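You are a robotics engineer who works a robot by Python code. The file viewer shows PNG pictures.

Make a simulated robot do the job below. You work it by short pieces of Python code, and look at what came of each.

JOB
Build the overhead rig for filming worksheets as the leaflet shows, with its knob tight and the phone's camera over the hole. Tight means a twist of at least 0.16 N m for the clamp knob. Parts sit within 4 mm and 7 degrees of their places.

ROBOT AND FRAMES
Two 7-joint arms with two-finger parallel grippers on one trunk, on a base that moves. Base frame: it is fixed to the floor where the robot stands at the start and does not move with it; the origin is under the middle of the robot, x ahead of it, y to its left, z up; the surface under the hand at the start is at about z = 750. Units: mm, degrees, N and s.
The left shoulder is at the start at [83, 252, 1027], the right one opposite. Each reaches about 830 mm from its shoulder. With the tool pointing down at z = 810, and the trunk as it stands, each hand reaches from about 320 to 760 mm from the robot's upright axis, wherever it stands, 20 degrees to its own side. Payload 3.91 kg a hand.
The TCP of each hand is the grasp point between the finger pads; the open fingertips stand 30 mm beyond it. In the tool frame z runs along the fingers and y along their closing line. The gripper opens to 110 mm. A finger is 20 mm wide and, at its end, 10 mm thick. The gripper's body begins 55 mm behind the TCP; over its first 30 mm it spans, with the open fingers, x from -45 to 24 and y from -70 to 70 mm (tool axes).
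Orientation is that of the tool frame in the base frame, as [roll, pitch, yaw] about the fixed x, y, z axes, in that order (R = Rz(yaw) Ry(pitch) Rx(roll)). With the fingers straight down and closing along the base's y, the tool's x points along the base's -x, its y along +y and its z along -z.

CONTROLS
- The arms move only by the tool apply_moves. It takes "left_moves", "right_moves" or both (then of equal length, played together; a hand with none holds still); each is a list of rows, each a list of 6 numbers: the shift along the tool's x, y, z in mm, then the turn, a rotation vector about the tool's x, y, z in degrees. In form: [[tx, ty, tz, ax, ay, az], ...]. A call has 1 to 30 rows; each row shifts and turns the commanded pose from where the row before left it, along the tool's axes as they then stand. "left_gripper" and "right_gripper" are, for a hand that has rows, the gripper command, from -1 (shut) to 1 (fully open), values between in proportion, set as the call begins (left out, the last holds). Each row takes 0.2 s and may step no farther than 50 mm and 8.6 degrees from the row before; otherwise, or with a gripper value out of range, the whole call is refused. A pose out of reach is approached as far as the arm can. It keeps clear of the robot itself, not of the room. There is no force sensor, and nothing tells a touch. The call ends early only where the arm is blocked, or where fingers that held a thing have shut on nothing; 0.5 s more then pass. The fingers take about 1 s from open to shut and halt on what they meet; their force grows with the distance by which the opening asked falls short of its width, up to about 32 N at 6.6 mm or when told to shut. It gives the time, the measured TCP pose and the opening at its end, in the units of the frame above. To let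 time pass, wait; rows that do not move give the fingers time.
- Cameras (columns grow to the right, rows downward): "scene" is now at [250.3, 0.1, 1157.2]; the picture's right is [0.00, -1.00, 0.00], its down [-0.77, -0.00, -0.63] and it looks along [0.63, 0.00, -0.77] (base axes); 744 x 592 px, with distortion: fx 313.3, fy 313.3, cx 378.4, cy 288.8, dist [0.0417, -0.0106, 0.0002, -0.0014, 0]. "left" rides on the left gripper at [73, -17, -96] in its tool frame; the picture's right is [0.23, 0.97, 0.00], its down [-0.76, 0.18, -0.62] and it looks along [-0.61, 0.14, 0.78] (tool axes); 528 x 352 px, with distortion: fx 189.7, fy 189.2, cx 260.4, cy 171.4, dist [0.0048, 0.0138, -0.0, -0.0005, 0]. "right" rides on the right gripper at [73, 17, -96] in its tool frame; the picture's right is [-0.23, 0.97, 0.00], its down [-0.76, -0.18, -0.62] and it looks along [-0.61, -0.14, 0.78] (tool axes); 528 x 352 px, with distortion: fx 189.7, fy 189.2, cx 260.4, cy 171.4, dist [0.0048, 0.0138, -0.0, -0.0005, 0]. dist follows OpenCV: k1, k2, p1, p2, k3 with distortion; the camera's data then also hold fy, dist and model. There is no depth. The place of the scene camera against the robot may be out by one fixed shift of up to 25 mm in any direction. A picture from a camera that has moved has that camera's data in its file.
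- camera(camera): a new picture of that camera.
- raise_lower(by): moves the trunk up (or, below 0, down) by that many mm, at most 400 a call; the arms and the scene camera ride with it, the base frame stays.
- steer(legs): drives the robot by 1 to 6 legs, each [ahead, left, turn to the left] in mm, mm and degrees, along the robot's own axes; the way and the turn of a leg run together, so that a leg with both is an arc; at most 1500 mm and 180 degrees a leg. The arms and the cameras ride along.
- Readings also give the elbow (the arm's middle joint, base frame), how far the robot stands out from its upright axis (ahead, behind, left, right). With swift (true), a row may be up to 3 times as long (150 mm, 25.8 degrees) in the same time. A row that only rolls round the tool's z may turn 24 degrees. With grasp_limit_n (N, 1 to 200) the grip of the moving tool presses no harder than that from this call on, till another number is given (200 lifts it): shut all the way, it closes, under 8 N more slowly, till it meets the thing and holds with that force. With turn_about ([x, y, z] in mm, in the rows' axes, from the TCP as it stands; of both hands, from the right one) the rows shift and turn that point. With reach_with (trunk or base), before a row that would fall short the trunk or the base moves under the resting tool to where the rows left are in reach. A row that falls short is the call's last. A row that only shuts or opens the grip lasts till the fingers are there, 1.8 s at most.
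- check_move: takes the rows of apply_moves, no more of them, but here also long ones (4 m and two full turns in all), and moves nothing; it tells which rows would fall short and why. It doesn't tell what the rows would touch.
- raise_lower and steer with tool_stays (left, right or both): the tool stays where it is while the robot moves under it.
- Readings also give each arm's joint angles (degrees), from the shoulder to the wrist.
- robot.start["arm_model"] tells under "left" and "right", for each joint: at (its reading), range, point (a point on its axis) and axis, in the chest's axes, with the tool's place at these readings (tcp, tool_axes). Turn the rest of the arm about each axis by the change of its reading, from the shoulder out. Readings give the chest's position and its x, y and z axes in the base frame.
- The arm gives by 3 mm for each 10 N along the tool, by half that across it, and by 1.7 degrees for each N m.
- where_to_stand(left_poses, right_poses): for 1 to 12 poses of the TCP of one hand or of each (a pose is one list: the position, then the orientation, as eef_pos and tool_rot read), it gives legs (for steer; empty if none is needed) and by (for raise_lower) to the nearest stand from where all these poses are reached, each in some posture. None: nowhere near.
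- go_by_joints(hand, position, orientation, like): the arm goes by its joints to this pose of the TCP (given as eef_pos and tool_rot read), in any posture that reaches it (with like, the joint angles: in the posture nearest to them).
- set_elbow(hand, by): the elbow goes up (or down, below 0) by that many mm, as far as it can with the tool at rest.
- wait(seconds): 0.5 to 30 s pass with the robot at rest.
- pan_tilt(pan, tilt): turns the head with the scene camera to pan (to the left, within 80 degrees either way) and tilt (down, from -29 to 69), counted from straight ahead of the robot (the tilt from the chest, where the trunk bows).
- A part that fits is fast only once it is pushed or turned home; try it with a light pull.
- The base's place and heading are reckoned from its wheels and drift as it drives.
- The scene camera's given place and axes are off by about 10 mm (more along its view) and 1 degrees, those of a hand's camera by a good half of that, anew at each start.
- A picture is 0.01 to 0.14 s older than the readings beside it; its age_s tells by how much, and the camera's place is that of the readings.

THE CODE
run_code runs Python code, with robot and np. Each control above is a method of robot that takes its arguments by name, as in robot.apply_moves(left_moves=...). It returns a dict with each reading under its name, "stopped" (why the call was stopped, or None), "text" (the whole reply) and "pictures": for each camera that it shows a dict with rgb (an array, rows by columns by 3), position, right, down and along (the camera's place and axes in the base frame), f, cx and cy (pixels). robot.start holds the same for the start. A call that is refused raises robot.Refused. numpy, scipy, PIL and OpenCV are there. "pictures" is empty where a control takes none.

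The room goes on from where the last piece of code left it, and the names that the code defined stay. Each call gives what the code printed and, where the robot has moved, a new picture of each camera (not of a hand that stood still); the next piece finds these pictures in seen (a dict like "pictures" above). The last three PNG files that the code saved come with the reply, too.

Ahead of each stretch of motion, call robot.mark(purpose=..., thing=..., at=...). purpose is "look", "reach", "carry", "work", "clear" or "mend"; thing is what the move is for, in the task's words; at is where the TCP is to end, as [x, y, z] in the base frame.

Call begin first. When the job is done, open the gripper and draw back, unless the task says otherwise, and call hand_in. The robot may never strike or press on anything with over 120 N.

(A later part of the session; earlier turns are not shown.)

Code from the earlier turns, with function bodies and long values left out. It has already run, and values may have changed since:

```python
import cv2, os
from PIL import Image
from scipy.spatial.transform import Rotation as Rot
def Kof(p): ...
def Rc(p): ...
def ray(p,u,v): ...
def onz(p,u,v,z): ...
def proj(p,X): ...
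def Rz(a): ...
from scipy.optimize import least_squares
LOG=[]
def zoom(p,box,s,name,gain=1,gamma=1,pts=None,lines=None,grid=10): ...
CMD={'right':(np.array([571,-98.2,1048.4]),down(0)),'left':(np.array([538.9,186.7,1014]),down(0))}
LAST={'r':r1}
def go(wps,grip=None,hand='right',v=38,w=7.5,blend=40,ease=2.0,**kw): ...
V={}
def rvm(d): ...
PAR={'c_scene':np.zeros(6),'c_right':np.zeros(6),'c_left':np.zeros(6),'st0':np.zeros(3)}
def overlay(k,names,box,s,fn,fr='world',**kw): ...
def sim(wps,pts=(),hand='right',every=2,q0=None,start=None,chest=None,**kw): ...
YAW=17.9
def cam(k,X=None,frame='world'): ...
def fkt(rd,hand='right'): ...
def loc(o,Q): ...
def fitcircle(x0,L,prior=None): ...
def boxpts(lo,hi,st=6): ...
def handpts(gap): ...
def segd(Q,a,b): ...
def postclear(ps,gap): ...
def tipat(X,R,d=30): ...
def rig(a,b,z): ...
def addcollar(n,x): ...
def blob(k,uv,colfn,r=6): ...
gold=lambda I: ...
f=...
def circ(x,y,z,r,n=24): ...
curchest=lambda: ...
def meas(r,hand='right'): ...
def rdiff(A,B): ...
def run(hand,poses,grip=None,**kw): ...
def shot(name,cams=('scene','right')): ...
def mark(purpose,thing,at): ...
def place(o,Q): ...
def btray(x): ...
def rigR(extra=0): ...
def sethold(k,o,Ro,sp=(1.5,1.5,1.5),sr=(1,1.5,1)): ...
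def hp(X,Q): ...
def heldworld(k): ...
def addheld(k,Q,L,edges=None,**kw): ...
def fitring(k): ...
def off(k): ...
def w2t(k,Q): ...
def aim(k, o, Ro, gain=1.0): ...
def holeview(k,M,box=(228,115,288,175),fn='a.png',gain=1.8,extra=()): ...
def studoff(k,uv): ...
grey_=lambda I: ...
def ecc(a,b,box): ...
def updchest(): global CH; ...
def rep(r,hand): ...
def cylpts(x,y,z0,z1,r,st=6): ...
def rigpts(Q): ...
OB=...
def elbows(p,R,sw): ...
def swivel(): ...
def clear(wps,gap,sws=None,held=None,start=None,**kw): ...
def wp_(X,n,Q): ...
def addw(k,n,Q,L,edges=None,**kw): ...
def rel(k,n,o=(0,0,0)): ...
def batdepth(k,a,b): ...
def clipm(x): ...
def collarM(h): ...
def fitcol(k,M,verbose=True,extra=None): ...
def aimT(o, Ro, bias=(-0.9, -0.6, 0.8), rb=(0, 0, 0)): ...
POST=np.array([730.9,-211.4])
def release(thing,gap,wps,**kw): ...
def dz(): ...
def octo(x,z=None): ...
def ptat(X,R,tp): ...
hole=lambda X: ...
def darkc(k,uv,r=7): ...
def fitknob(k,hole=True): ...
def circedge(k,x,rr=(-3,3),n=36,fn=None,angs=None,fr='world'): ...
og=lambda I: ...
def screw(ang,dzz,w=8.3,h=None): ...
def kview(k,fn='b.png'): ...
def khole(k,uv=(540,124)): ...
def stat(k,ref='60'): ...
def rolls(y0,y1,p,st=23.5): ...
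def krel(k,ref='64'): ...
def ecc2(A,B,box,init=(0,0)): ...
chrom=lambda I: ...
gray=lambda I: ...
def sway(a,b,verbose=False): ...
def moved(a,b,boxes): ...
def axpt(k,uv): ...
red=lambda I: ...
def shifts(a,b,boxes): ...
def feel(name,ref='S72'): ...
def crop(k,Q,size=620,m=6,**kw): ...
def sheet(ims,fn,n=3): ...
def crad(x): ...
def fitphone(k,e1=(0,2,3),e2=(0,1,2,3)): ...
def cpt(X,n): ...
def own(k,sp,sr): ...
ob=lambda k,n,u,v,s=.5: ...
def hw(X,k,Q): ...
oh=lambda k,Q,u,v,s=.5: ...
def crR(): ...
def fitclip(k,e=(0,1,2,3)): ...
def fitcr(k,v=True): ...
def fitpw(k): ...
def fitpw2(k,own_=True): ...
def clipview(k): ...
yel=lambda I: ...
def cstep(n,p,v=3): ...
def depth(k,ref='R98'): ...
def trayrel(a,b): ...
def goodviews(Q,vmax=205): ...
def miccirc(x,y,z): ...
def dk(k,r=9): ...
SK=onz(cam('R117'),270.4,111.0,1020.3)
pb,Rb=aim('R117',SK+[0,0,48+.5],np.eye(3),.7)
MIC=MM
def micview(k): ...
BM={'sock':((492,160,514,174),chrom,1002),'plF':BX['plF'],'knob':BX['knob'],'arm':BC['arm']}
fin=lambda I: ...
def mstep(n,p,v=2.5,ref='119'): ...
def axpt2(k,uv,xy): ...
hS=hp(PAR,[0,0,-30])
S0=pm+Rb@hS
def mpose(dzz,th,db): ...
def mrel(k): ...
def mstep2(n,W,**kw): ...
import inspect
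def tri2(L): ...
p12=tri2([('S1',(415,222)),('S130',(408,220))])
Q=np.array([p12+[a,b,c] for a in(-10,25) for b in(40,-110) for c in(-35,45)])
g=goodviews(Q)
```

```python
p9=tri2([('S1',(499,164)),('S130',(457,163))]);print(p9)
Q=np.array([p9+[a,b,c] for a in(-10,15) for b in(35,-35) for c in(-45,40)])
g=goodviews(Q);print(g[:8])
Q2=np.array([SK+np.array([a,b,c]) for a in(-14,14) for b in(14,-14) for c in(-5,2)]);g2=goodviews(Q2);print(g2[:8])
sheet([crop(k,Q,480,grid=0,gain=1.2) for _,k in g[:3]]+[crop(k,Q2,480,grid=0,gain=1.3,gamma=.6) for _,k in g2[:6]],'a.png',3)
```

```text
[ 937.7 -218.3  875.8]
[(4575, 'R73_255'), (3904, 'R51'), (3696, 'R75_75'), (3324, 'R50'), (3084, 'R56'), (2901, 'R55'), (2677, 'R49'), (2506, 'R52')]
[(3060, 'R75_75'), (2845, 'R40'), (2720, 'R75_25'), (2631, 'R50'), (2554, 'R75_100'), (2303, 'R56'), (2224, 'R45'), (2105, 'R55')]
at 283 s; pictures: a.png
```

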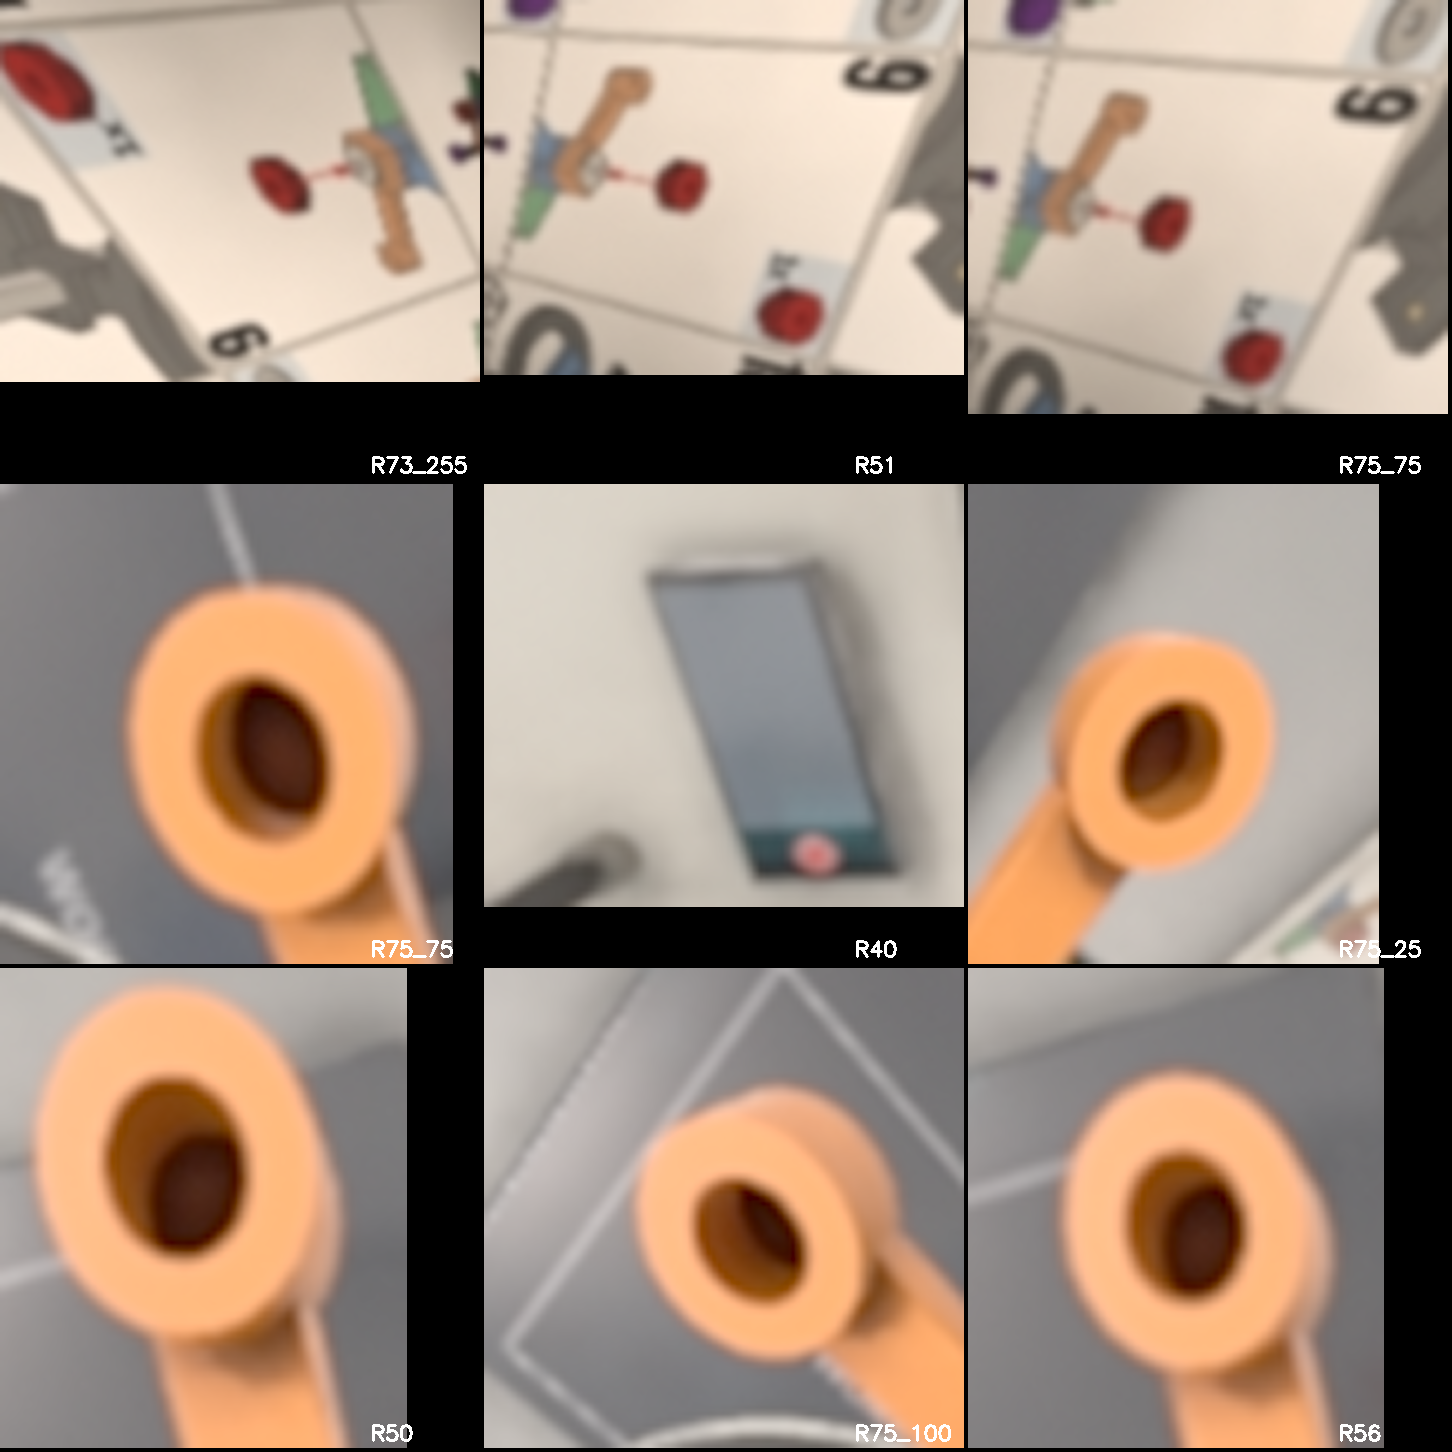

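```python
print(S0,hS,PAR['h']);print(Rb.round(3))
def mtw(dzz,th,db,ang):
    R=Rz(YAW)@rvm([-th,0,0])@Rz(-YAW)@Rz(-ang)@Rb;return ptat(S0+Rz(YAW)@[0,db,dzz],R,hS)
W=[mtw(-4.5,1,.3,0)]+[mtw(-4.5,1,.3,a) for a in range(20,101,20)]
print([w[0].round(1) for w in W]);print(list(OB))
clear(W,18);print(sim(W))
```

```text
[ 709.3 -146.7 1021.4] [-0.9 -0.1 39.7] [ 1.6 -0.2  9.8  0.   0.   0. ]
[[ 0.7  0.7  0.1]
 [ 0.7 -0.7  0.1]
 [ 0.1 -0.  -1. ]]
[array([ 707.2, -147.7, 1056.6]), array([ 706.7, -147. , 1056.6]), array([ 706.4, -146.1, 1056.6]), array([ 706.4, -145.2, 1056.6]), array([ 706.8, -144.4, 1056.5]), array([ 707.4, -143.7, 1056.5])]
['post', 'ring', 'ball', 'rim', 'bars', 'bat', 'stack', 'cradle', 'marm', 'knob', 'phone', 'clipm']
hand {'fing/marm': 8, 'fing/knob': 25}
  swivel -24 arm clearance 96 at 35/36
  swivel -9 arm clearance 132 at 2/36
  swivel 6 arm clearance 139 at 2/36
0 e0 [133.  66. -87.  88. -84. 102. -12.] el [ 429. -286. 1157.] wr [ 694. -156. 1247.]
2 e0 [133.  66. -87.  89. -85. 101.   1.] el [ 428. -287. 1157.] wr [ 692. -153. 1246.]
4 e0 [133.  66. -87.  90. -86. 102.  16.] el [ 428. -287. 1158.] wr [ 690. -148. 1246.]
6 e0 [134.  65. -88.  91. -87. 102.  31.] el [ 429. -286. 1158.] wr [ 689. -144. 1246.]
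8 e0 [134.  65. -88.  91. -88. 102.  46.] el [ 431. -284. 1160.] wr [ 689. -139. 1246.]
10 e0 [135.  64. -89.  91. -88. 103.  61.] el [ 433. -282. 1161.] wr [ 691. -134. 1246.]
12 e0 [135.  64. -90.  91. -88. 104.  75.] el [ 436. -280. 1163.] wr [ 693. -130. 1246.]
14 e0 [136.  63. -91.  90. -88. 104.  88.] el [ 439. -277. 1166.] wr [ 696. -127. 1246.]
15 e0 [136.  63. -91.  90. -88. 104.  89.] el [ 439. -277. 1166.] wr [ 697. -127. 1246.]
[135.8  62.9 -91.   89.8 -88.3 104.5  89.3]
at 283 s; pictures: none, as the robot has not moved
```

```python
mark('work','microphone',W[-1][0])
go([W[0]+(4,)]+W[1:],w=8,blend=0);shot('131');V['R131']['e']='e_R16'
moved('S119','S131',BM);print('dz',dz());print('in hand',ecc('R119','R131',(246,142,267,176)))
f=fkt(LAST['r']);print('fk-cmd',(f[0]-CMD['right'][0]).round(2),np.degrees(Rot.from_matrix(f[1]@CMD['right'][1].T).as_rotvec()).round(2))
micview('131')
```

```text
t 286.0 stop None | cmd [ 707.4 -143.7 1056.5] meas-cmd [3.3 1.  2.7] fk-cmd [0.8 1.6 2.3] rot [-0.03, 0.02, 0.07] gap 17.5 
   q [131.7, 62.4, -85.5, 89.3, -90.1, 106.5, 89.2] elbow [439.2, -273.7, 1159.1] chest [175.7, 227.3, 1125.7]
S131 r0.09 sock -1.15 1.73 (0.99) | plF -0.03 0.08 (0.99) | knob 0.40 0.32 (0.94) | arm -0.16 0.13 (1.00) | fin ?
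dz 2.285201304184966
Traceback (most recent call last):
  File "code181", line 3, in <module>
    moved('S119','S131',BM);print('dz',dz());print('in hand',ecc('R119','R131',(246,142,267,176)))
                                                             ~~~^^^^^^^^^^^^^^^^^^^^^^^^^^^^^^^^^
  File "code44", line 5, in ecc
    cc,W=cv2.findTransformECC(A[y0:y1,x0:x1].copy(),B,W,cv2.MOTION_TRANSLATION,(3,100,1e-6),None,3);return round(float(W[0,2]-x0),2),round(float(W[1,2]-y0),2),round(cc,3)
         ~~~~~~~~~~~~~~~~~~~~^^^^^^^^^^^^^^^^^^^^^^^^^^^^^^^^^^^^^^^^^^^^^^^^^^^^^^^^^^^^^^^^^^^^^^
cv2.error: OpenCV(4.12.0) /io/opencv/modules/video/src/ecc.cpp:589: error: (-7:Iterations do not converge) The algorithm stopped before its convergence. The correlation is going to be minimized. Images may be uncorrelated or non-overlapped in function 'findTransformECC'
at 286 s; pictures: scene, right
```

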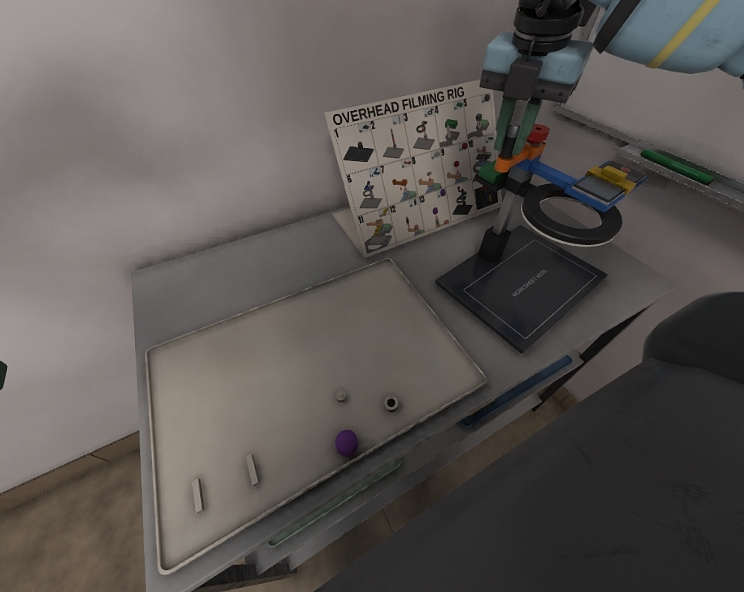

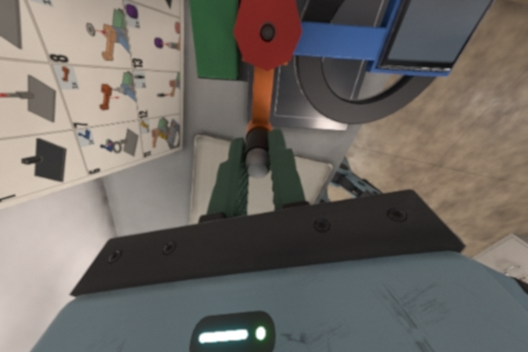

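```python
def mv(k,fn='a.png'):
    Image.fromarray(np.hstack([zoom(V['R'+k],(225,105,295,185),9,None,gain=1.6,gamma=.8,grid=0),zoom(V['S'+k],(485,105,555,185),9,None,gain=1.8,gamma=.8,grid=0)])).save(fn)
mv('131')
```

```text
at 286 s; pictures: a.png
```

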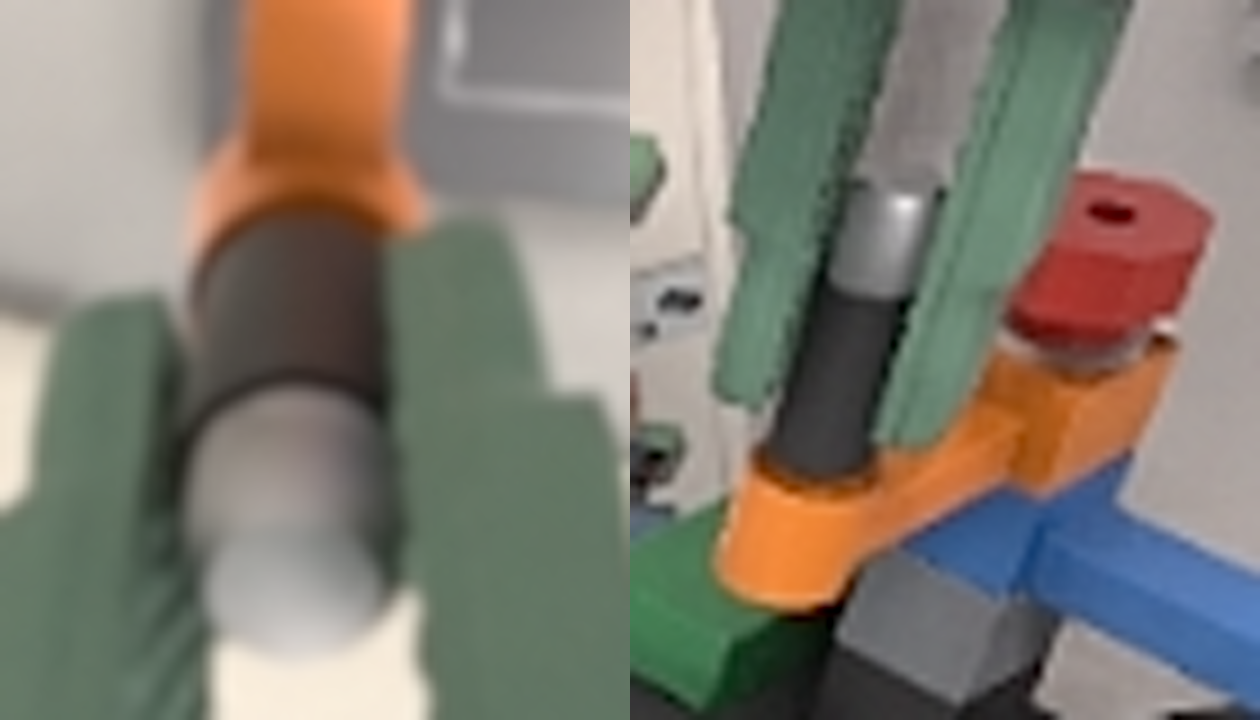

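```python
W=[mtw(2,0.2,0,100)+(4,)]
mark('work','microphone',W[-1][0])
go(W);shot('132');V['R132']['e']='e_R16'
moved('S119','S132',BM);print('dz',dz())
mv('132')
```

```text
t 286.9 stop None | cmd [ 707.6 -144.5 1063.1] meas-cmd [1.5 1.  0.5] fk-cmd [ 0.8  1.1 -0.4] rot [-0.05, 0.29, -0.03] gap 17.5 
   q [131.9, 62.2, -85.1, 88.3, -89.4, 107.1, 88.8] elbow [440.5, -270.6, 1161.8] chest [175.8, 227.1, 1125.7]
S132 r0.08 sock -0.28 0.49 (0.99) | plF -0.07 0.10 (0.99) | knob 0.48 0.31 (0.93) | arm 0.09 0.08 (1.00) | fin ?
dz -0.3759939523677076
at 287 s; pictures: scene, right, a.png
```

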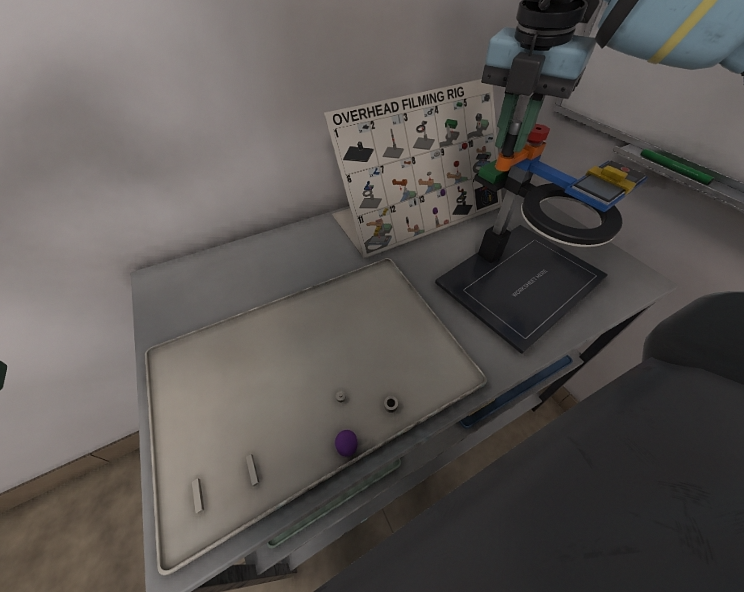

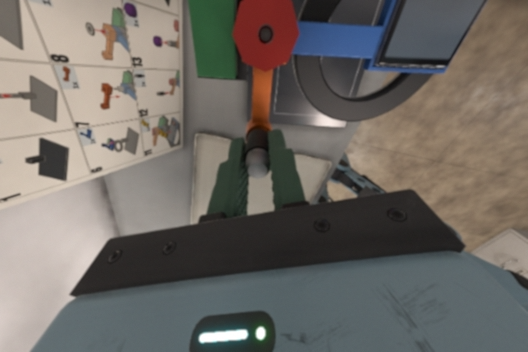

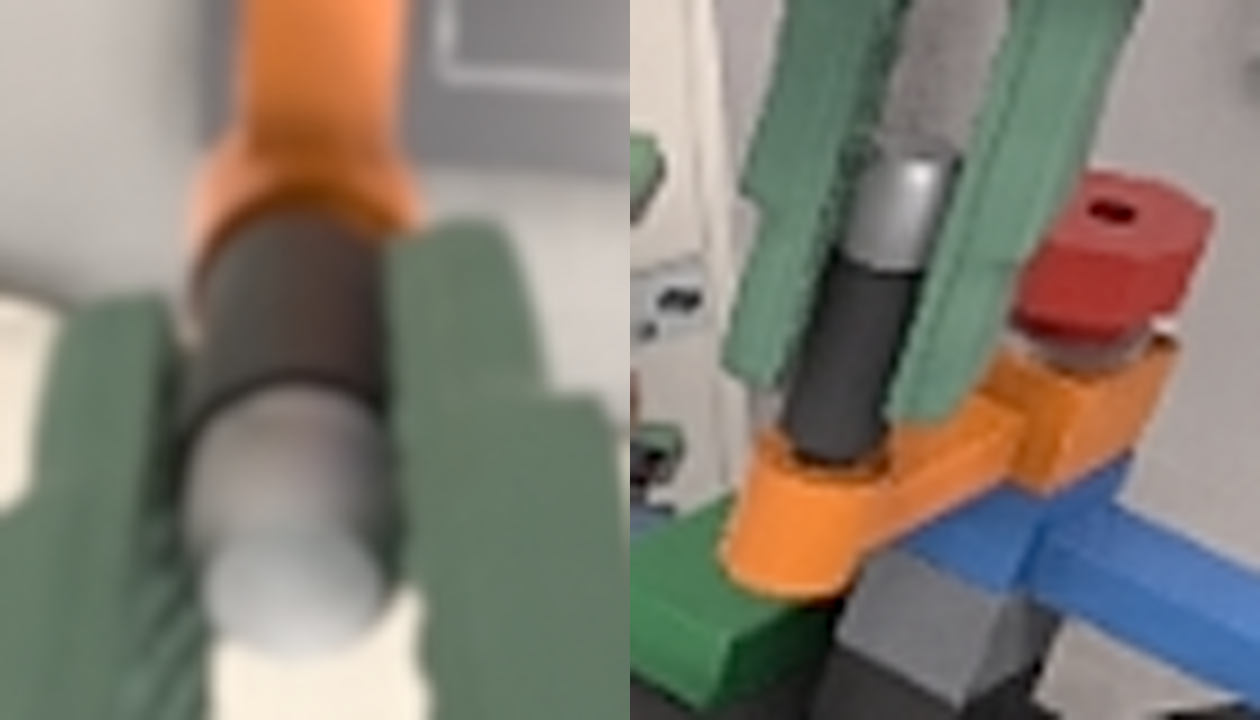

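```python
W=[mtw(5,0,0,100)+(4,)]
mark('work','microphone',W[-1][0])
go(W);shot('133');V['R133']['e']='e_R16'
moved('S119','S133',BM);print('dz',dz())
print(ecc('S132','S133',(505,122,521,142)))
mv('133')
```

```text
t 287.6 stop None | cmd [ 707.7 -144.6 1066.1] meas-cmd [2.  3.5 0.3] fk-cmd [ 0.9  1.6 -0.2] rot [-0.27, 0.09, 0.08] gap 17.5 
   q [132.2, 62.0, -85.0, 88.1, -89.4, 107.5, 88.7] elbow [443.2, -271.9, 1160.6] chest [175.8, 227.1, 1125.8]
S133 r0.08 sock -0.25 0.41 (0.99) | plF -0.03 0.09 (0.99) | knob 0.33 0.25 (0.95) | arm 0.26 0.15 (1.00) | fin ?
dz -0.2076438092135504
(0.7, -2.44, 0.995)
at 288 s; pictures: scene, right, a.png
```

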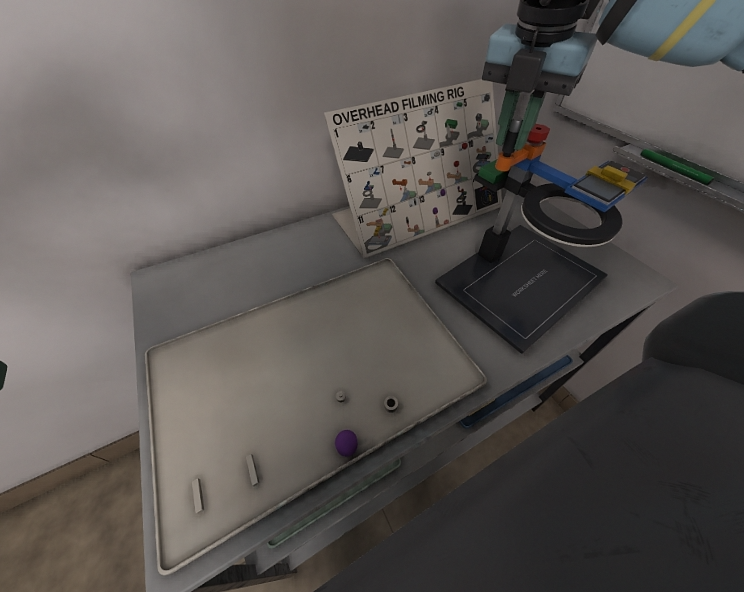

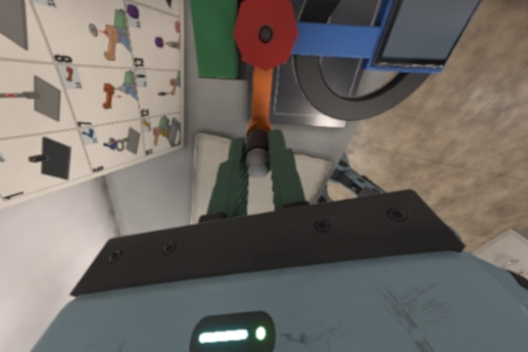

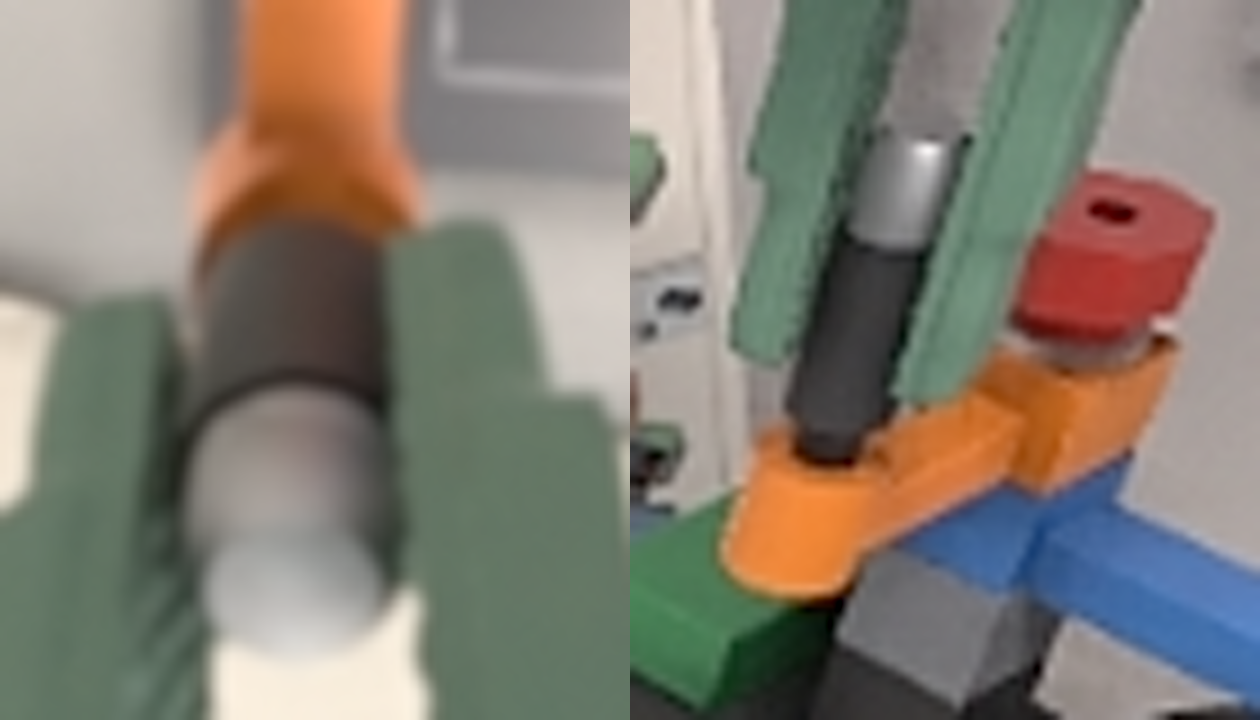

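```python
print(BM)
Image.fromarray(np.hstack([zoom(V['S'+k],(492,138,522,176),16,None,gain=1.8,gamma=.7,grid=5) for k in('131','132','133')])).save('a.png')
for k in('132','133'):
    print(k,'mic',ecc('S131','S'+k,(506,128,520,146)),'sock',ecc2(chrom(V['S131']['f32']),chrom(V['S'+k]['f32']),(492,163,512,175)))
np.set_printoptions(linewidth=200)
for k in('131','133'): print(V['S'+k]['f32'][148:163,499:515,0].round().astype(int))
```

```text
{'sock': ((492, 160, 514, 174), <function <lambda> at 0x7fdacf77e160>, 1002), 'plF': ((505, 325, 545, 358), <function <lambda> at 0x7fdacf77e340>, 760), 'knob': ((530, 116, 556, 137), <function <lambda> at 0x7fdacf77e3e0>, 1040), 'arm': ((540, 158, 570, 188), <function <lambda> at 0x7fdacf77e160>, 980), 'fin': ((498, 138, 520, 156), <function <lambda> at 0x7fdacf77de40>, 1035)}
132 mic (1.58, -3.02, 0.992) sock (array([ 0.7, -1.3], dtype=float32), 0.9812867792952431)
133 mic (2.26, -5.38, 0.994) sock (array([ 0.8, -1.3], dtype=float32), 0.9816938026659842)
[[ 47  31  45  13  15  19  21  22  23  24  23  22  17   9  32  49]
 [ 49  56  43  14  17  20  21  23  25  24  21  21  15  10  40  47]
 [ 50  71  25  16  20  22  24  24  25  24  23  21  12  21  47  47]
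 [ 68  65  20  19  21  22  24  24  25  23  23  20  11  27  49  46]
 [ 73  53  19  21  23  24  24  25  24  23  22  19  12  34  50  39]
 [ 69  36  20  23  24  24  25  26  25  24  22  19  22  49  53  37]
 [ 41  27  22  23  25  25  26  26  25  25  23  19  17  36  54  48]
 [ 35  31  27  25  26  26  26  26  25  25  22  20  19  44  74  77]
 [ 45  41  36  31  27  27  27  27  26  25  23  23  30  55  82  90]
 [ 63  54  52  45  33  30  31  31  30  28  28  34  44  58  82  92]
 [105  84  64  62  54  51  42  44  45  50  58  59  49  65  84  93]
 [126 130 113  80  71  76  76  77  69  63  67  71  72  90  90  99]
 [127 132 132 133 127 109 104 102  92  92  96 100 102 101 100 103]
 [130 132 133 134 133 132 131 130 128 126 121 113 106 103 103 103]
 [132 132 134 133 133 132 131 130 128 123 119 112 105 100 102 101]]
[[ 69  69  70  42  22  24  25  25  27  28  25  25  22  18  18  47]
 [ 67  69  69  31  23  25  26  26  27  26  26  25  22  20  13  19]
 [ 66  67  69  34  24  27  27  27  28  28  26  26  22  21  15  31]
 [ 70  73  75  59  33  29  29  29  28  28  26  26  24  22  21  60]
 [ 73  78  77  65  43  26  30  30  30  29  29  28  25  35  49  82]
 [ 74  78  81  68  38  22  18  17  21  25  24  26  51  73  80  87]
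 [ 80  86  90  77  34  22  19  20  20  22  20  30  62  71  82  93]
 [ 96 101  98  80  40  23  21  21  22  21  22  38  60  58  75  95]
 [104 104 103  97  82  51  32  23  23  24  25  62  72  74  74  93]
 [108 118 118 111 105  94  88  78  72  77  81  99  98  92  90  95]
 [115 125 129 129 125 115 110 104 103 102 101 105 104 102 103  94]
 [119 126 129 132 134 134 134 133 129 127 125 122 117 108 104 109]
 [121 126 130 132 134 134 135 134 134 131 127 123 116 110 108 106]
 [124 128 130 132 135 134 134 134 132 130 126 121 114 109 108 106]
 [126 129 131 133 134 134 133 133 131 128 124 118 113 109 107 104]]
at 288 s; pictures: a.png
```

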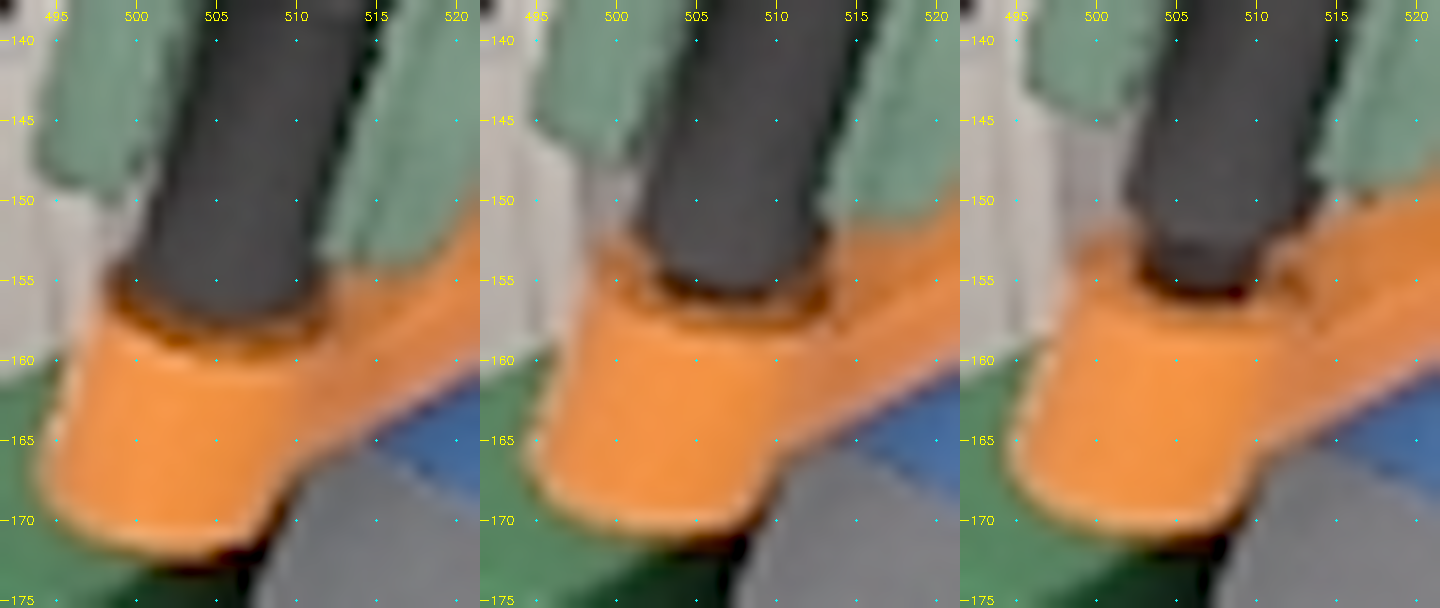

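```python
ims=[]
for k in ['R75_75','R75_25','R50','R75_100','R56','R55']:
    ims.append(crop(k,np.array([SK+np.array([a,b,c]) for a in(-9,9) for b in(9,-9) for c in(-1,1)]),480,m=3,grid=5,gain=1.3,gamma=.6,polys=[circ(*SK,6.),circ(SK[0],SK[1],SK[2]-14,6.)]))
sheet(ims,'a.png',3)
print({k:(v.min(0).round(1),v.max(0).round(1)) for k,v in MIC.items()})
for k in range(114,131): print(k,V['R%d'%k]['cmd']['right'][0].round(1))
```

```text
{'top': (array([-5.8, -5.8, 15. ]), array([ 5.8,  5.8, 15. ])), 'sh': (array([-9., -9.,  0.]), array([9., 9., 0.])), 'bot': (array([ -9.,  -9., -30.]), array([  9.,   9., -30.])), 'tip': (array([ -5.5,  -5.5, -48. ]), array([  5.5,   5.5, -48. ]))}
114 [496.8 125.9 855.9]
115 [495.7 125.2 809.6]
116 [495.7 125.2 809.6]
117 [ 689.9 -147.6 1085.6]
118 [ 707.5 -148.8 1078.1]
119 [ 707.5 -148.6 1061.1]
120 [ 707.5 -148.6 1056.1]
121 [ 707.5 -148.6 1052.1]
122 [ 707.5 -148.6 1062.6]
123 [ 707.5 -148.4 1080.6]
124 [ 707.5 -148.3 1055.6]
125 [ 707.5 -148.3 1051.6]
126 [ 707.5 -148.3 1061.4]
127 [ 707.  -146.9 1055.6]
128 [ 706.6 -145.7 1050.6]
129 [ 706.3 -144.7 1046.1]
130 [ 707.3 -147.8 1061.6]
at 288 s; pictures: a.png
```

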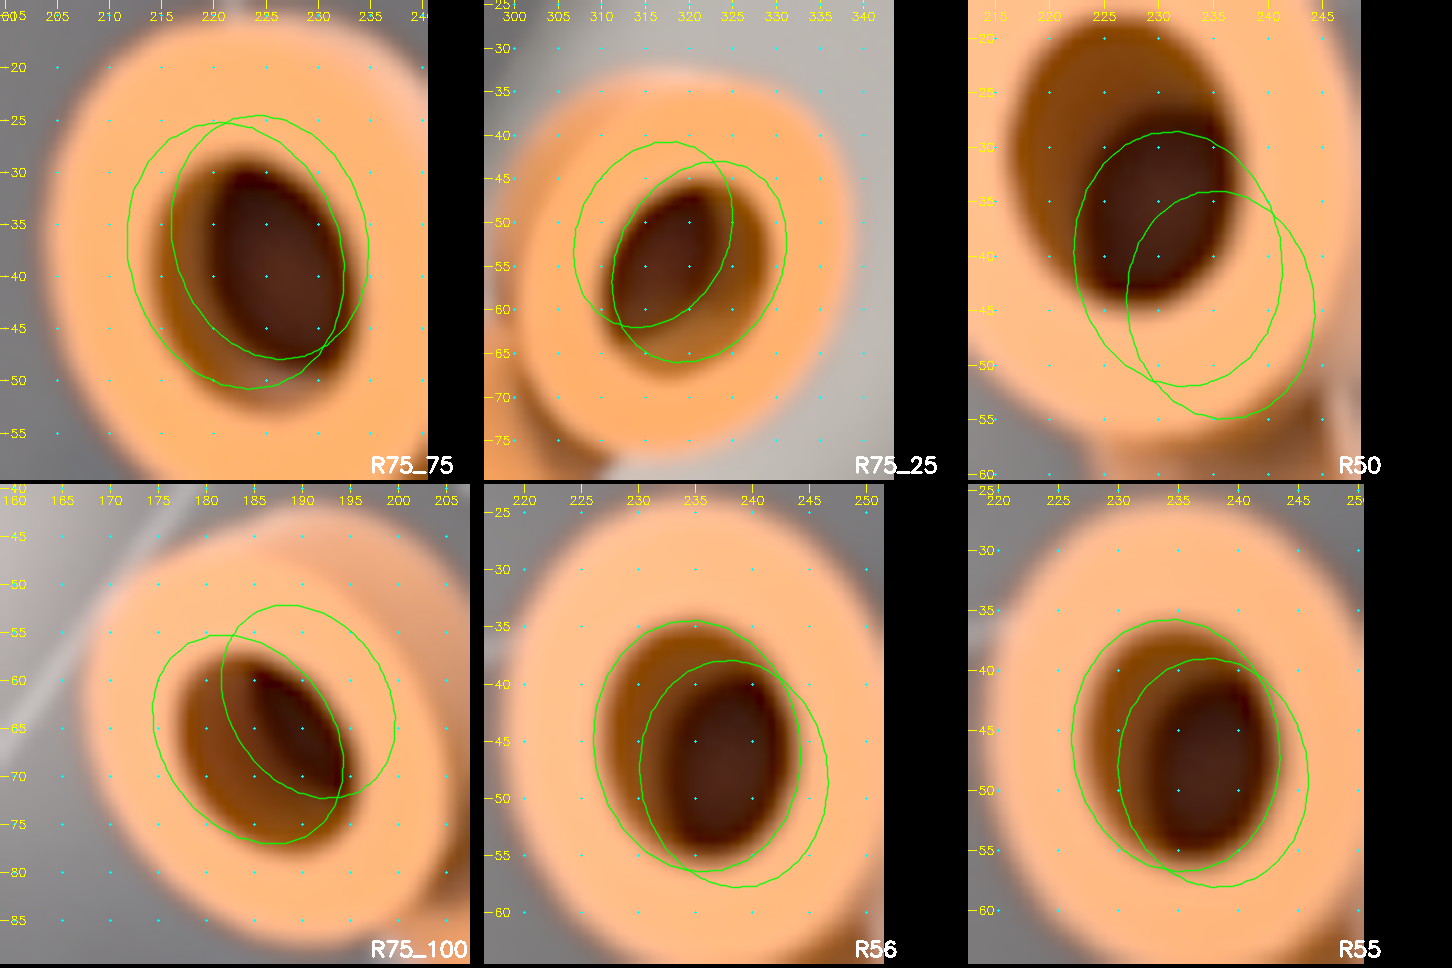

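```python
from scipy.ndimage import gaussian_filter
def raysgrid(c,box,ss=3):
    x0,y0,x1,y1=box;u=x0-.5+(np.arange((x1-x0)*ss)+.5)/ss;v=y0-.5+(np.arange((y1-y0)*ss)+.5)/ss;U,Vv=np.meshgrid(u,v)
    n=cv2.undistortPointsIter(np.stack([U,Vv],-1).reshape(-1,1,2),Kof(c),np.array(c['dist'],float),None,None,(3,30,1e-9))[:,0]
    d=np.c_[n,np.ones(len(n))]@Rc(c).T;d/=np.linalg.norm(d,axis=1)[:,None];return d.reshape(*U.shape,3)
def dsamp(a,ss=3): return a.reshape(a.shape[0]//ss,ss,a.shape[1]//ss,ss).mean((1,3))
sg=lambda x:1/(1+np.exp(-np.clip(x,-40,40)))
for k,uv in [('R75_75',(224,40.5)),('R75_25',(319.3,56.3)),('R75_100',(186.5,67.5)),('R56',(235,45.5)),('R55',(235.4,46.5))]:
    c=cam(k);o=c['position'];box=(int(uv[0])-17,int(uv[1])-18,int(uv[0])+18,int(uv[1])+19);D=raysgrid(c,box);c0=onz(c,*uv,SK[2])
    at=lambda z:o[:2]+D[...,:2]*((z-o[2])/D[...,2])[...,None]
    m=dsamp(np.linalg.norm(at(SK[2])-c0[:2],axis=2))<8
    for gm in(1,2.2):
        I=(c['f32'][box[1]:box[3],box[0]:box[2]]/255)**gm;yy,xx=np.mgrid[:I.shape[0],:I.shape[1]];xx=xx/17-1;yy=yy/18-1
        def f(x):
            a=sg((x[2]-np.linalg.norm(at(SK[2])-x[:2],axis=2))/.06);b=sg((x[2]-np.linalg.norm(at(SK[2]-x[3])-x[:2],axis=2))/.06)
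            Ls=[dsamp(gaussian_filter(l,x[4]*3)) for l in(1-a,a*(1-b),a*b)];A=np.stack([l[m] for l in Ls+[Ls[1]*xx,Ls[1]*yy]],1);wt=1/(I[m][:,:1]+.05)**(1-1/gm)
            return ((A@np.linalg.lstsq(A*wt,I[m]*wt,rcond=None)[0]-I[m])*wt).ravel()
        s=least_squares(f,np.r_[c0[:2],6,15,.9],x_scale=[1,1,1,3,.3]);print(k,gm,s.x.round(2).tolist(),np.sqrt(np.mean(s.fun**2)).round(4))
Image.fromarray(np.hstack([overlay('S'+k,[hw(PAR,'R'+k,MIC[n]) for n in('bot','tip')] if i else [],(492,125,528,176),10,None,gain=1.8,gamma=.7,grid=5) for k in('117','123') for i in(0,1)])).save('a.png')
```

```text
R75_75 1 [710.21, -146.81, 5.95, 17.39, 0.99] 0.0142
R75_75 2.2 [710.29, -146.79, 6.21, 16.33, 0.96] 0.0125
R75_25 1 [709.49, -146.76, 5.99, 13.81, 1.03] 0.0155
R75_25 2.2 [709.41, -146.8, 6.25, 12.59, 1.02] 0.0173
R75_100 1 [709.86, -146.73, 5.89, 15.65, 1.04] 0.0141
R75_100 2.2 [709.95, -146.73, 6.18, 14.25, 0.99] 0.0146
R56 1 [709.35, -145.37, 5.81, 18.28, 0.97] 0.0125
R56 2.2 [709.43, -145.4, 6.1, 17.66, 0.94] 0.011
R55 1 [709.61, -145.52, 5.81, 18.59, 1.0] 0.0118
R55 2.2 [709.7, -145.55, 6.12, 18.06, 0.96] 0.0103
at 288 s; pictures: a.png
```

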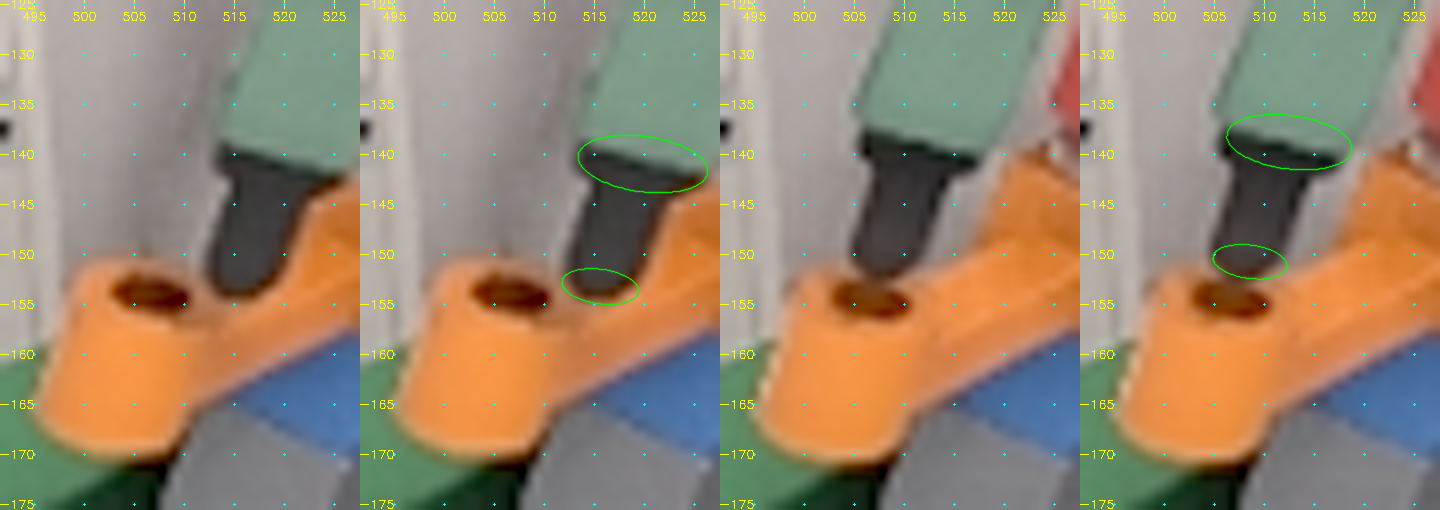

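```python
tv={round(V[k]['rd']['time'],1):k for k in V if k[0]=='R' and 'rd' in V[k] and 'time' in V[k]['rd']}
for h,c,r in LOG:
    if h=='right' and c is not None and r['time']>215:
        f=fkt(r);print('%.1f'%r['time'],tv.get(round(r['time'],1),'-'),c[0].round(1),'fk z %.1f'%f[0][2],'dz %.1f'%(f[0][2]-c[0][2]),'gap',r['right_finger_gap'])
```

```text
215.5 - [498.1 388.9 797.1] fk z 799.8 dz 2.6 gap 28.4
216.1 R87 [498.1 388.9 797.1] fk z 800.1 dz 3.0 gap 21.5
217.3 R88 [498.1 388.9 799.6] fk z 802.3 dz 2.7 gap 26.5
217.8 R89 [498.1 388.9 799.6] fk z 802.3 dz 2.7 gap 12.7
223.5 R90 [ 622.  -295.1 1040.4] fk z 1043.2 dz 2.9 gap 12.7
224.9 R91 [ 621.6 -294.1 1028.5] fk z 1031.3 dz 2.8 gap 12.7
226.0 R92 [ 621.7 -294.3 1021.9] fk z 1026.4 dz 4.5 gap 12.7
226.9 R93 [ 621.3 -294.4 1018.7] fk z 1024.8 dz 6.1 gap 12.7
227.8 R94 [ 621.  -294.5 1015.7] fk z 1023.8 dz 8.1 gap 12.7
229.0 R95 [ 621.2 -294.4 1026.8] fk z 1028.6 dz 1.8 gap 12.7
229.8 R96 [ 621.  -294.4 1030. ] fk z 1032.7 dz 2.7 gap 12.7
230.9 R97 [ 620.2 -294.7 1037.6] fk z 1040.6 dz 2.9 gap 12.7
232.3 R98 [ 620.5 -294.9 1023.3] fk z 1026.9 dz 3.6 gap 12.7
233.4 R99 [ 620.2 -294.9 1019.3] fk z 1025.0 dz 5.7 gap 12.7
234.5 R100 [ 619.9 -295.  1015.3] fk z 1022.3 dz 7.0 gap 12.8
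235.7 R101 [ 619.7 -295.1 1011.3] fk z 1020.9 dz 9.6 gap 12.8
237.2 R102 [ 620.5 -294.9 1027.2] fk z 1028.1 dz 0.9 gap 12.8
238.9 R103 [ 617.5 -295.9 1051.2] fk z 1054.3 dz 3.1 gap 25.7
241.9 R104 [ 783.  -194.6  994.8] fk z 995.2 dz 0.4 gap 83.4
243.2 R105 [ 781.7 -195.3  979. ] fk z 980.1 dz 1.1 gap 83.4
244.2 R106 [ 781.7 -195.3  979. ] fk z 980.1 dz 1.1 gap 69.1
245.0 R107 [ 781.7 -195.3  982. ] fk z 983.2 dz 1.2 gap 69.1
246.1 R108 [ 781.7 -195.3  995. ] fk z 996.7 dz 1.6 gap 69.1
247.7 R109 [ 781.7 -195.3  978. ] fk z 979.7 dz 1.7 gap 69.1
248.6 R110 [ 781.7 -195.3  974. ] fk z 978.8 dz 4.7 gap 69.1
249.5 R111 [ 781.7 -195.3  969.5] fk z 976.8 dz 7.3 gap 69.1
250.7 R112 [ 781.7 -195.3  981.2] fk z 979.9 dz -1.3 gap 69.1
251.4 R113 [ 781.7 -195.3  981.2] fk z 983.1 dz 1.8 gap 84.4
255.9 R114 [496.8 125.9 855.9] fk z 857.9 dz 2.0 gap 84.4
257.5 R115 [495.7 125.2 809.6] fk z 811.0 dz 1.4 gap 34.2
258.3 R116 [495.7 125.2 809.6] fk z 811.0 dz 1.4 gap 17.5
262.7 R117 [ 689.9 -147.6 1085.6] fk z 1087.5 dz 1.9 gap 17.5
264.2 R118 [ 707.5 -148.8 1078.1] fk z 1080.3 dz 2.2 gap 17.5
265.9 R119 [ 707.5 -148.6 1061.1] fk z 1063.7 dz 2.6 gap 17.5
266.8 R120 [ 707.5 -148.6 1056.1] fk z 1060.3 dz 4.3 gap 17.5
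267.7 R121 [ 707.5 -148.6 1052.1] fk z 1058.6 dz 6.5 gap 17.5
269.3 R122 [ 707.5 -148.6 1062.6] fk z 1065.1 dz 2.5 gap 17.5
270.5 R123 [ 707.5 -148.4 1080.6] fk z 1082.7 dz 2.1 gap 17.5
272.5 R124 [ 707.5 -148.3 1055.6] fk z 1059.7 dz 4.1 gap 17.5
273.4 R125 [ 707.5 -148.3 1051.6] fk z 1057.8 dz 6.2 gap 17.5
274.9 R126 [ 707.5 -148.3 1061.4] fk z 1063.8 dz 2.4 gap 17.5
276.3 - [ 707.3 -147.8 1081.1] fk z 1082.4 dz 1.3 gap 17.5
278.3 R127 [ 707.  -146.9 1055.6] fk z 1059.4 dz 3.8 gap 17.5
279.5 R128 [ 706.6 -145.7 1050.6] fk z 1056.9 dz 6.3 gap 17.5
280.5 R129 [ 706.3 -144.7 1046.1] fk z 1055.0 dz 8.9 gap 17.5
282.6 R130 [ 707.3 -147.8 1061.6] fk z 1066.3 dz 4.7 gap 17.5
286.0 R131 [ 707.4 -143.7 1056.5] fk z 1058.6 dz 2.1 gap 17.5
286.9 R132 [ 707.6 -144.5 1063.1] fk z 1062.7 dz -0.4 gap 17.5
287.6 R133 [ 707.7 -144.6 1066.1] fk z 1065.9 dz -0.2 gap 17.5
at 288 s; pictures: none, as the robot has not moved
```

```python
def segdist(A,B,c):
    d=B-A;t=np.clip(((c-A)*d).sum(-1)/(d*d).sum(-1),0,1);return np.linalg.norm(A+d*t[...,None]-c,axis=-1)
def cov(sd,w=.2): return np.clip(.5+sd/w,0,1)
armd=(np.array(POST[:2])-SK[:2]);armd/=np.linalg.norm(armd)
print(g2[:16]);ims=[]
for k in ['R75_75','R75_25','R75_100','R56','R55','R75_125','R75_0','R73_225','R73_255','R73_285','R73_315']:
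    c=cam(k);o=c['position'];uv=proj(c,SK+[.5,-1,0])[0]
    if not(26<uv[0]<500 and 28<uv[1]<170): print(k,'out',uv);continue
    box=(int(uv[0])-26,int(uv[1])-28,int(uv[0])+27,int(uv[1])+29);D=raysgrid(c,box);c0=SK+[.5,-1,0]
    at=lambda z:o[:2]+D[...,:2]*((z-o[2])/D[...,2])[...,None]
    m=dsamp(((segdist(at(SK[2]),at(SK[2]-18),c0[:2])<14.5)&((at(SK[2]-14)-c0[:2])@armd<5))|(np.linalg.norm(at(SK[2])-c0[:2],axis=2)<8.5))>.9
    for gm in(1,2.2):
        I=(c['f32'][box[1]:box[3],box[0]:box[2]]/255)**gm;yy,xx=np.mgrid[:I.shape[0],:I.shape[1]];xx=xx/26-1;yy=yy/28-1
        def f(x,show=0):
            T=at(SK[2]);rr=np.linalg.norm(T-x[:2],axis=2);a=cov(x[2]-rr);t=cov(x[5]-rr);b=cov(x[2]-np.linalg.norm(at(SK[2]-x[3])-x[6:8]*x[3]/18-x[:2],axis=2));s=cov(x[5]-segdist(T,at(SK[2]-18)-x[6:8],x[:2]))
            Ls=[dsamp(gaussian_filter(l,x[4]*3)) for l in(t-a,a*(1-b),a*b,s-t,1-s)];A=np.stack([l[m] for l in Ls+[Ls[i]*w for i in(1,3,4) for w in(xx,yy)]],1);wt=1/(I[m].mean(1,keepdims=True)+.05)**(1-1/gm)
            return np.r_[((A@np.linalg.lstsq(A*wt,I[m]*wt,rcond=None)[0]-I[m])*wt).ravel(),x[6:8]*.02]
        s=least_squares(f,np.r_[c0[:2],6,15,.9,11.3,0.01,0.01],x_scale=[1,1,1,3,.3,1,1,1]);print(k,gm,s.x.round(2).tolist(),np.sqrt(np.mean(s.fun**2)).round(4),'tan',((c0[:2]-o[:2])/(o[2]-SK[2])).round(2).tolist())
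```

```text
[(3060, 'R75_75'), (2845, 'R40'), (2720, 'R75_25'), (2631, 'R50'), (2554, 'R75_100'), (2303, 'R56'), (2224, 'R45'), (2105, 'R55'), (2077, 'R75_0'), (2077, 'R74'), (2062, 'R72'), (2018, 'R70'), (2004, 'R67'), (1983, 'R64'), (1925, 'R63'), (1845, 'R62')]
R75_75 1 [710.23, -146.8, 5.95, 13.96, 1.03, 11.42, 0.71, 0.42] 0.015 tan [-0.15, -0.08]
R75_75 2.2 [710.31, -146.78, 6.2, 13.79, 1.0, 11.25, 0.55, 0.35] 0.0201 tan [-0.15, -0.08]
R75_25 1 [709.51, -146.79, 6.01, 15.25, 1.15, 11.4, 0.35, 0.61] 0.0171 tan [0.28, 0.13]
R75_25 2.2 [709.44, -146.82, 6.27, 13.82, 1.09, 11.37, 0.41, 0.35] 0.0271 tan [0.28, 0.13]
R75_100 1 [709.87, -146.7, 5.89, 12.98, 1.1, 11.41, 1.43, 0.12] 0.0222 tan [-0.38, -0.03]
R75_100 2.2 [709.97, -146.67, 6.18, 12.23, 1.03, 11.23, 1.13, 0.17] 0.0397 tan [-0.38, -0.03]
R56 1 [709.39, -145.38, 5.8, 14.14, 1.0, 11.28, 0.88, -0.52] 0.0162 tan [-0.16, 0.08]
R56 2.2 [709.45, -145.4, 6.09, 14.31, 0.97, 11.08, 0.72, -0.47] 0.0223 tan [-0.16, 0.08]
R55 1 [709.65, -145.54, 5.81, 14.08, 1.02, 11.31, 0.92, -0.6] 0.0159 tan [-0.17, 0.08]
R55 2.2 [709.71, -145.56, 6.12, 14.55, 0.98, 11.09, 0.76, -0.52] 0.0226 tan [-0.17, 0.08]
R75_125 1 [710.02, -145.87, 5.86, 12.12, 1.05, 11.29, 0.8, -0.07] 0.0268 tan [-0.58, 0.12]
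R75_125 2.2 [710.09, -145.87, 6.2, 7.25, 0.99, 11.16, 6.7, -1.38] 0.0475 tan [-0.58, 0.12]
R75_0 1 [709.57, -146.44, 5.87, 13.93, 1.15, 11.31, 0.3, -0.34] 0.0255 tan [0.39, 0.34]
R75_0 2.2 [709.46, -146.47, 6.21, 11.8, 1.07, 11.17, 0.26, -0.46] 0.0458 tan [0.39, 0.34]
R73_225 out [244.1 196.3]
R73_255 out [277.8 195.2]
R73_285 out [310.6 181.7]
R73_315 1 [709.97, -146.1, 5.74, 6538.41, 1.22, 11.42, 0.77, -1.25] 0.0223 tan [0.33, 0.77]
R73_315 2.2 [709.82, -146.06, 6.21, 2189.77, 1.08, 11.16, 0.04, -1.18] 0.0429 tan [0.33, 0.77]
at 288 s; pictures: none, as the robot has not moved
```

```python
W=[mtw(21,0,0,100)+(8,)]
mark('work','microphone',W[-1][0])
go(W);shot('134');V['R134']['e']='e_R16'
moved('S119','S134',BM);print('dz',dz())
def m2(k):
    i0=np.array([-.27,.774])*(V['R133']['tp'][0][2]-V['R'+k]['tp'][0][2])
    a,c1=ecc2(gray(V['S133']['f32']),gray(V['S'+k]['f32']),(508,123,522,141),i0);b,c2=ecc2(chrom(V['S133']['f32']),chrom(V['S'+k]['f32']),(492,162,512,174))
    print(k,'mic',a.round(2).tolist(),'sock',b.round(2).tolist(),'depth %.2f'%(a[1]/.774-b[1]/.67),round(c1,2))
for k in('131','132','134'): m2(k)
mv('134','b.png');micview('134')
```

```text
t 288.7 stop None | cmd [ 707.7 -144.6 1082.1] meas-cmd [3.4 1.4 0.8] fk-cmd [1.3 1.6 1.8] rot [-0.27, 0.09, 0.08] gap 17.5 
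   q [135.7, 61.1, -86.7, 86.6, -88.1, 108.9, 88.2] elbow [441.8, -270.0, 1171.0] chest [174.5, 227.7, 1124.0]
S134 r0.22 sock -0.26 0.60 (1.00) | plF -0.13 0.15 (0.99) | knob 0.26 0.33 (0.97) | arm 0.12 0.24 (1.00) | fin ?
dz 1.7954801339903952
131 mic [-2.2699999809265137, 5.380000114440918] sock [-0.75, 1.2799999713897705] depth 5.04 0.98
132 mic [-0.6800000071525574, 2.4100000858306885] sock [-0.07999999821186066, 0.019999999552965164] depth 3.08 0.99
134 mic [4.679999828338623, -13.609999656677246] sock [0.6499999761581421, -0.8100000023841858] depth -16.38 0.99
tip-socket [0.99, -0.39, 5.06] dz 1.8
at 289 s; pictures: scene, right, b.png, a.png
```

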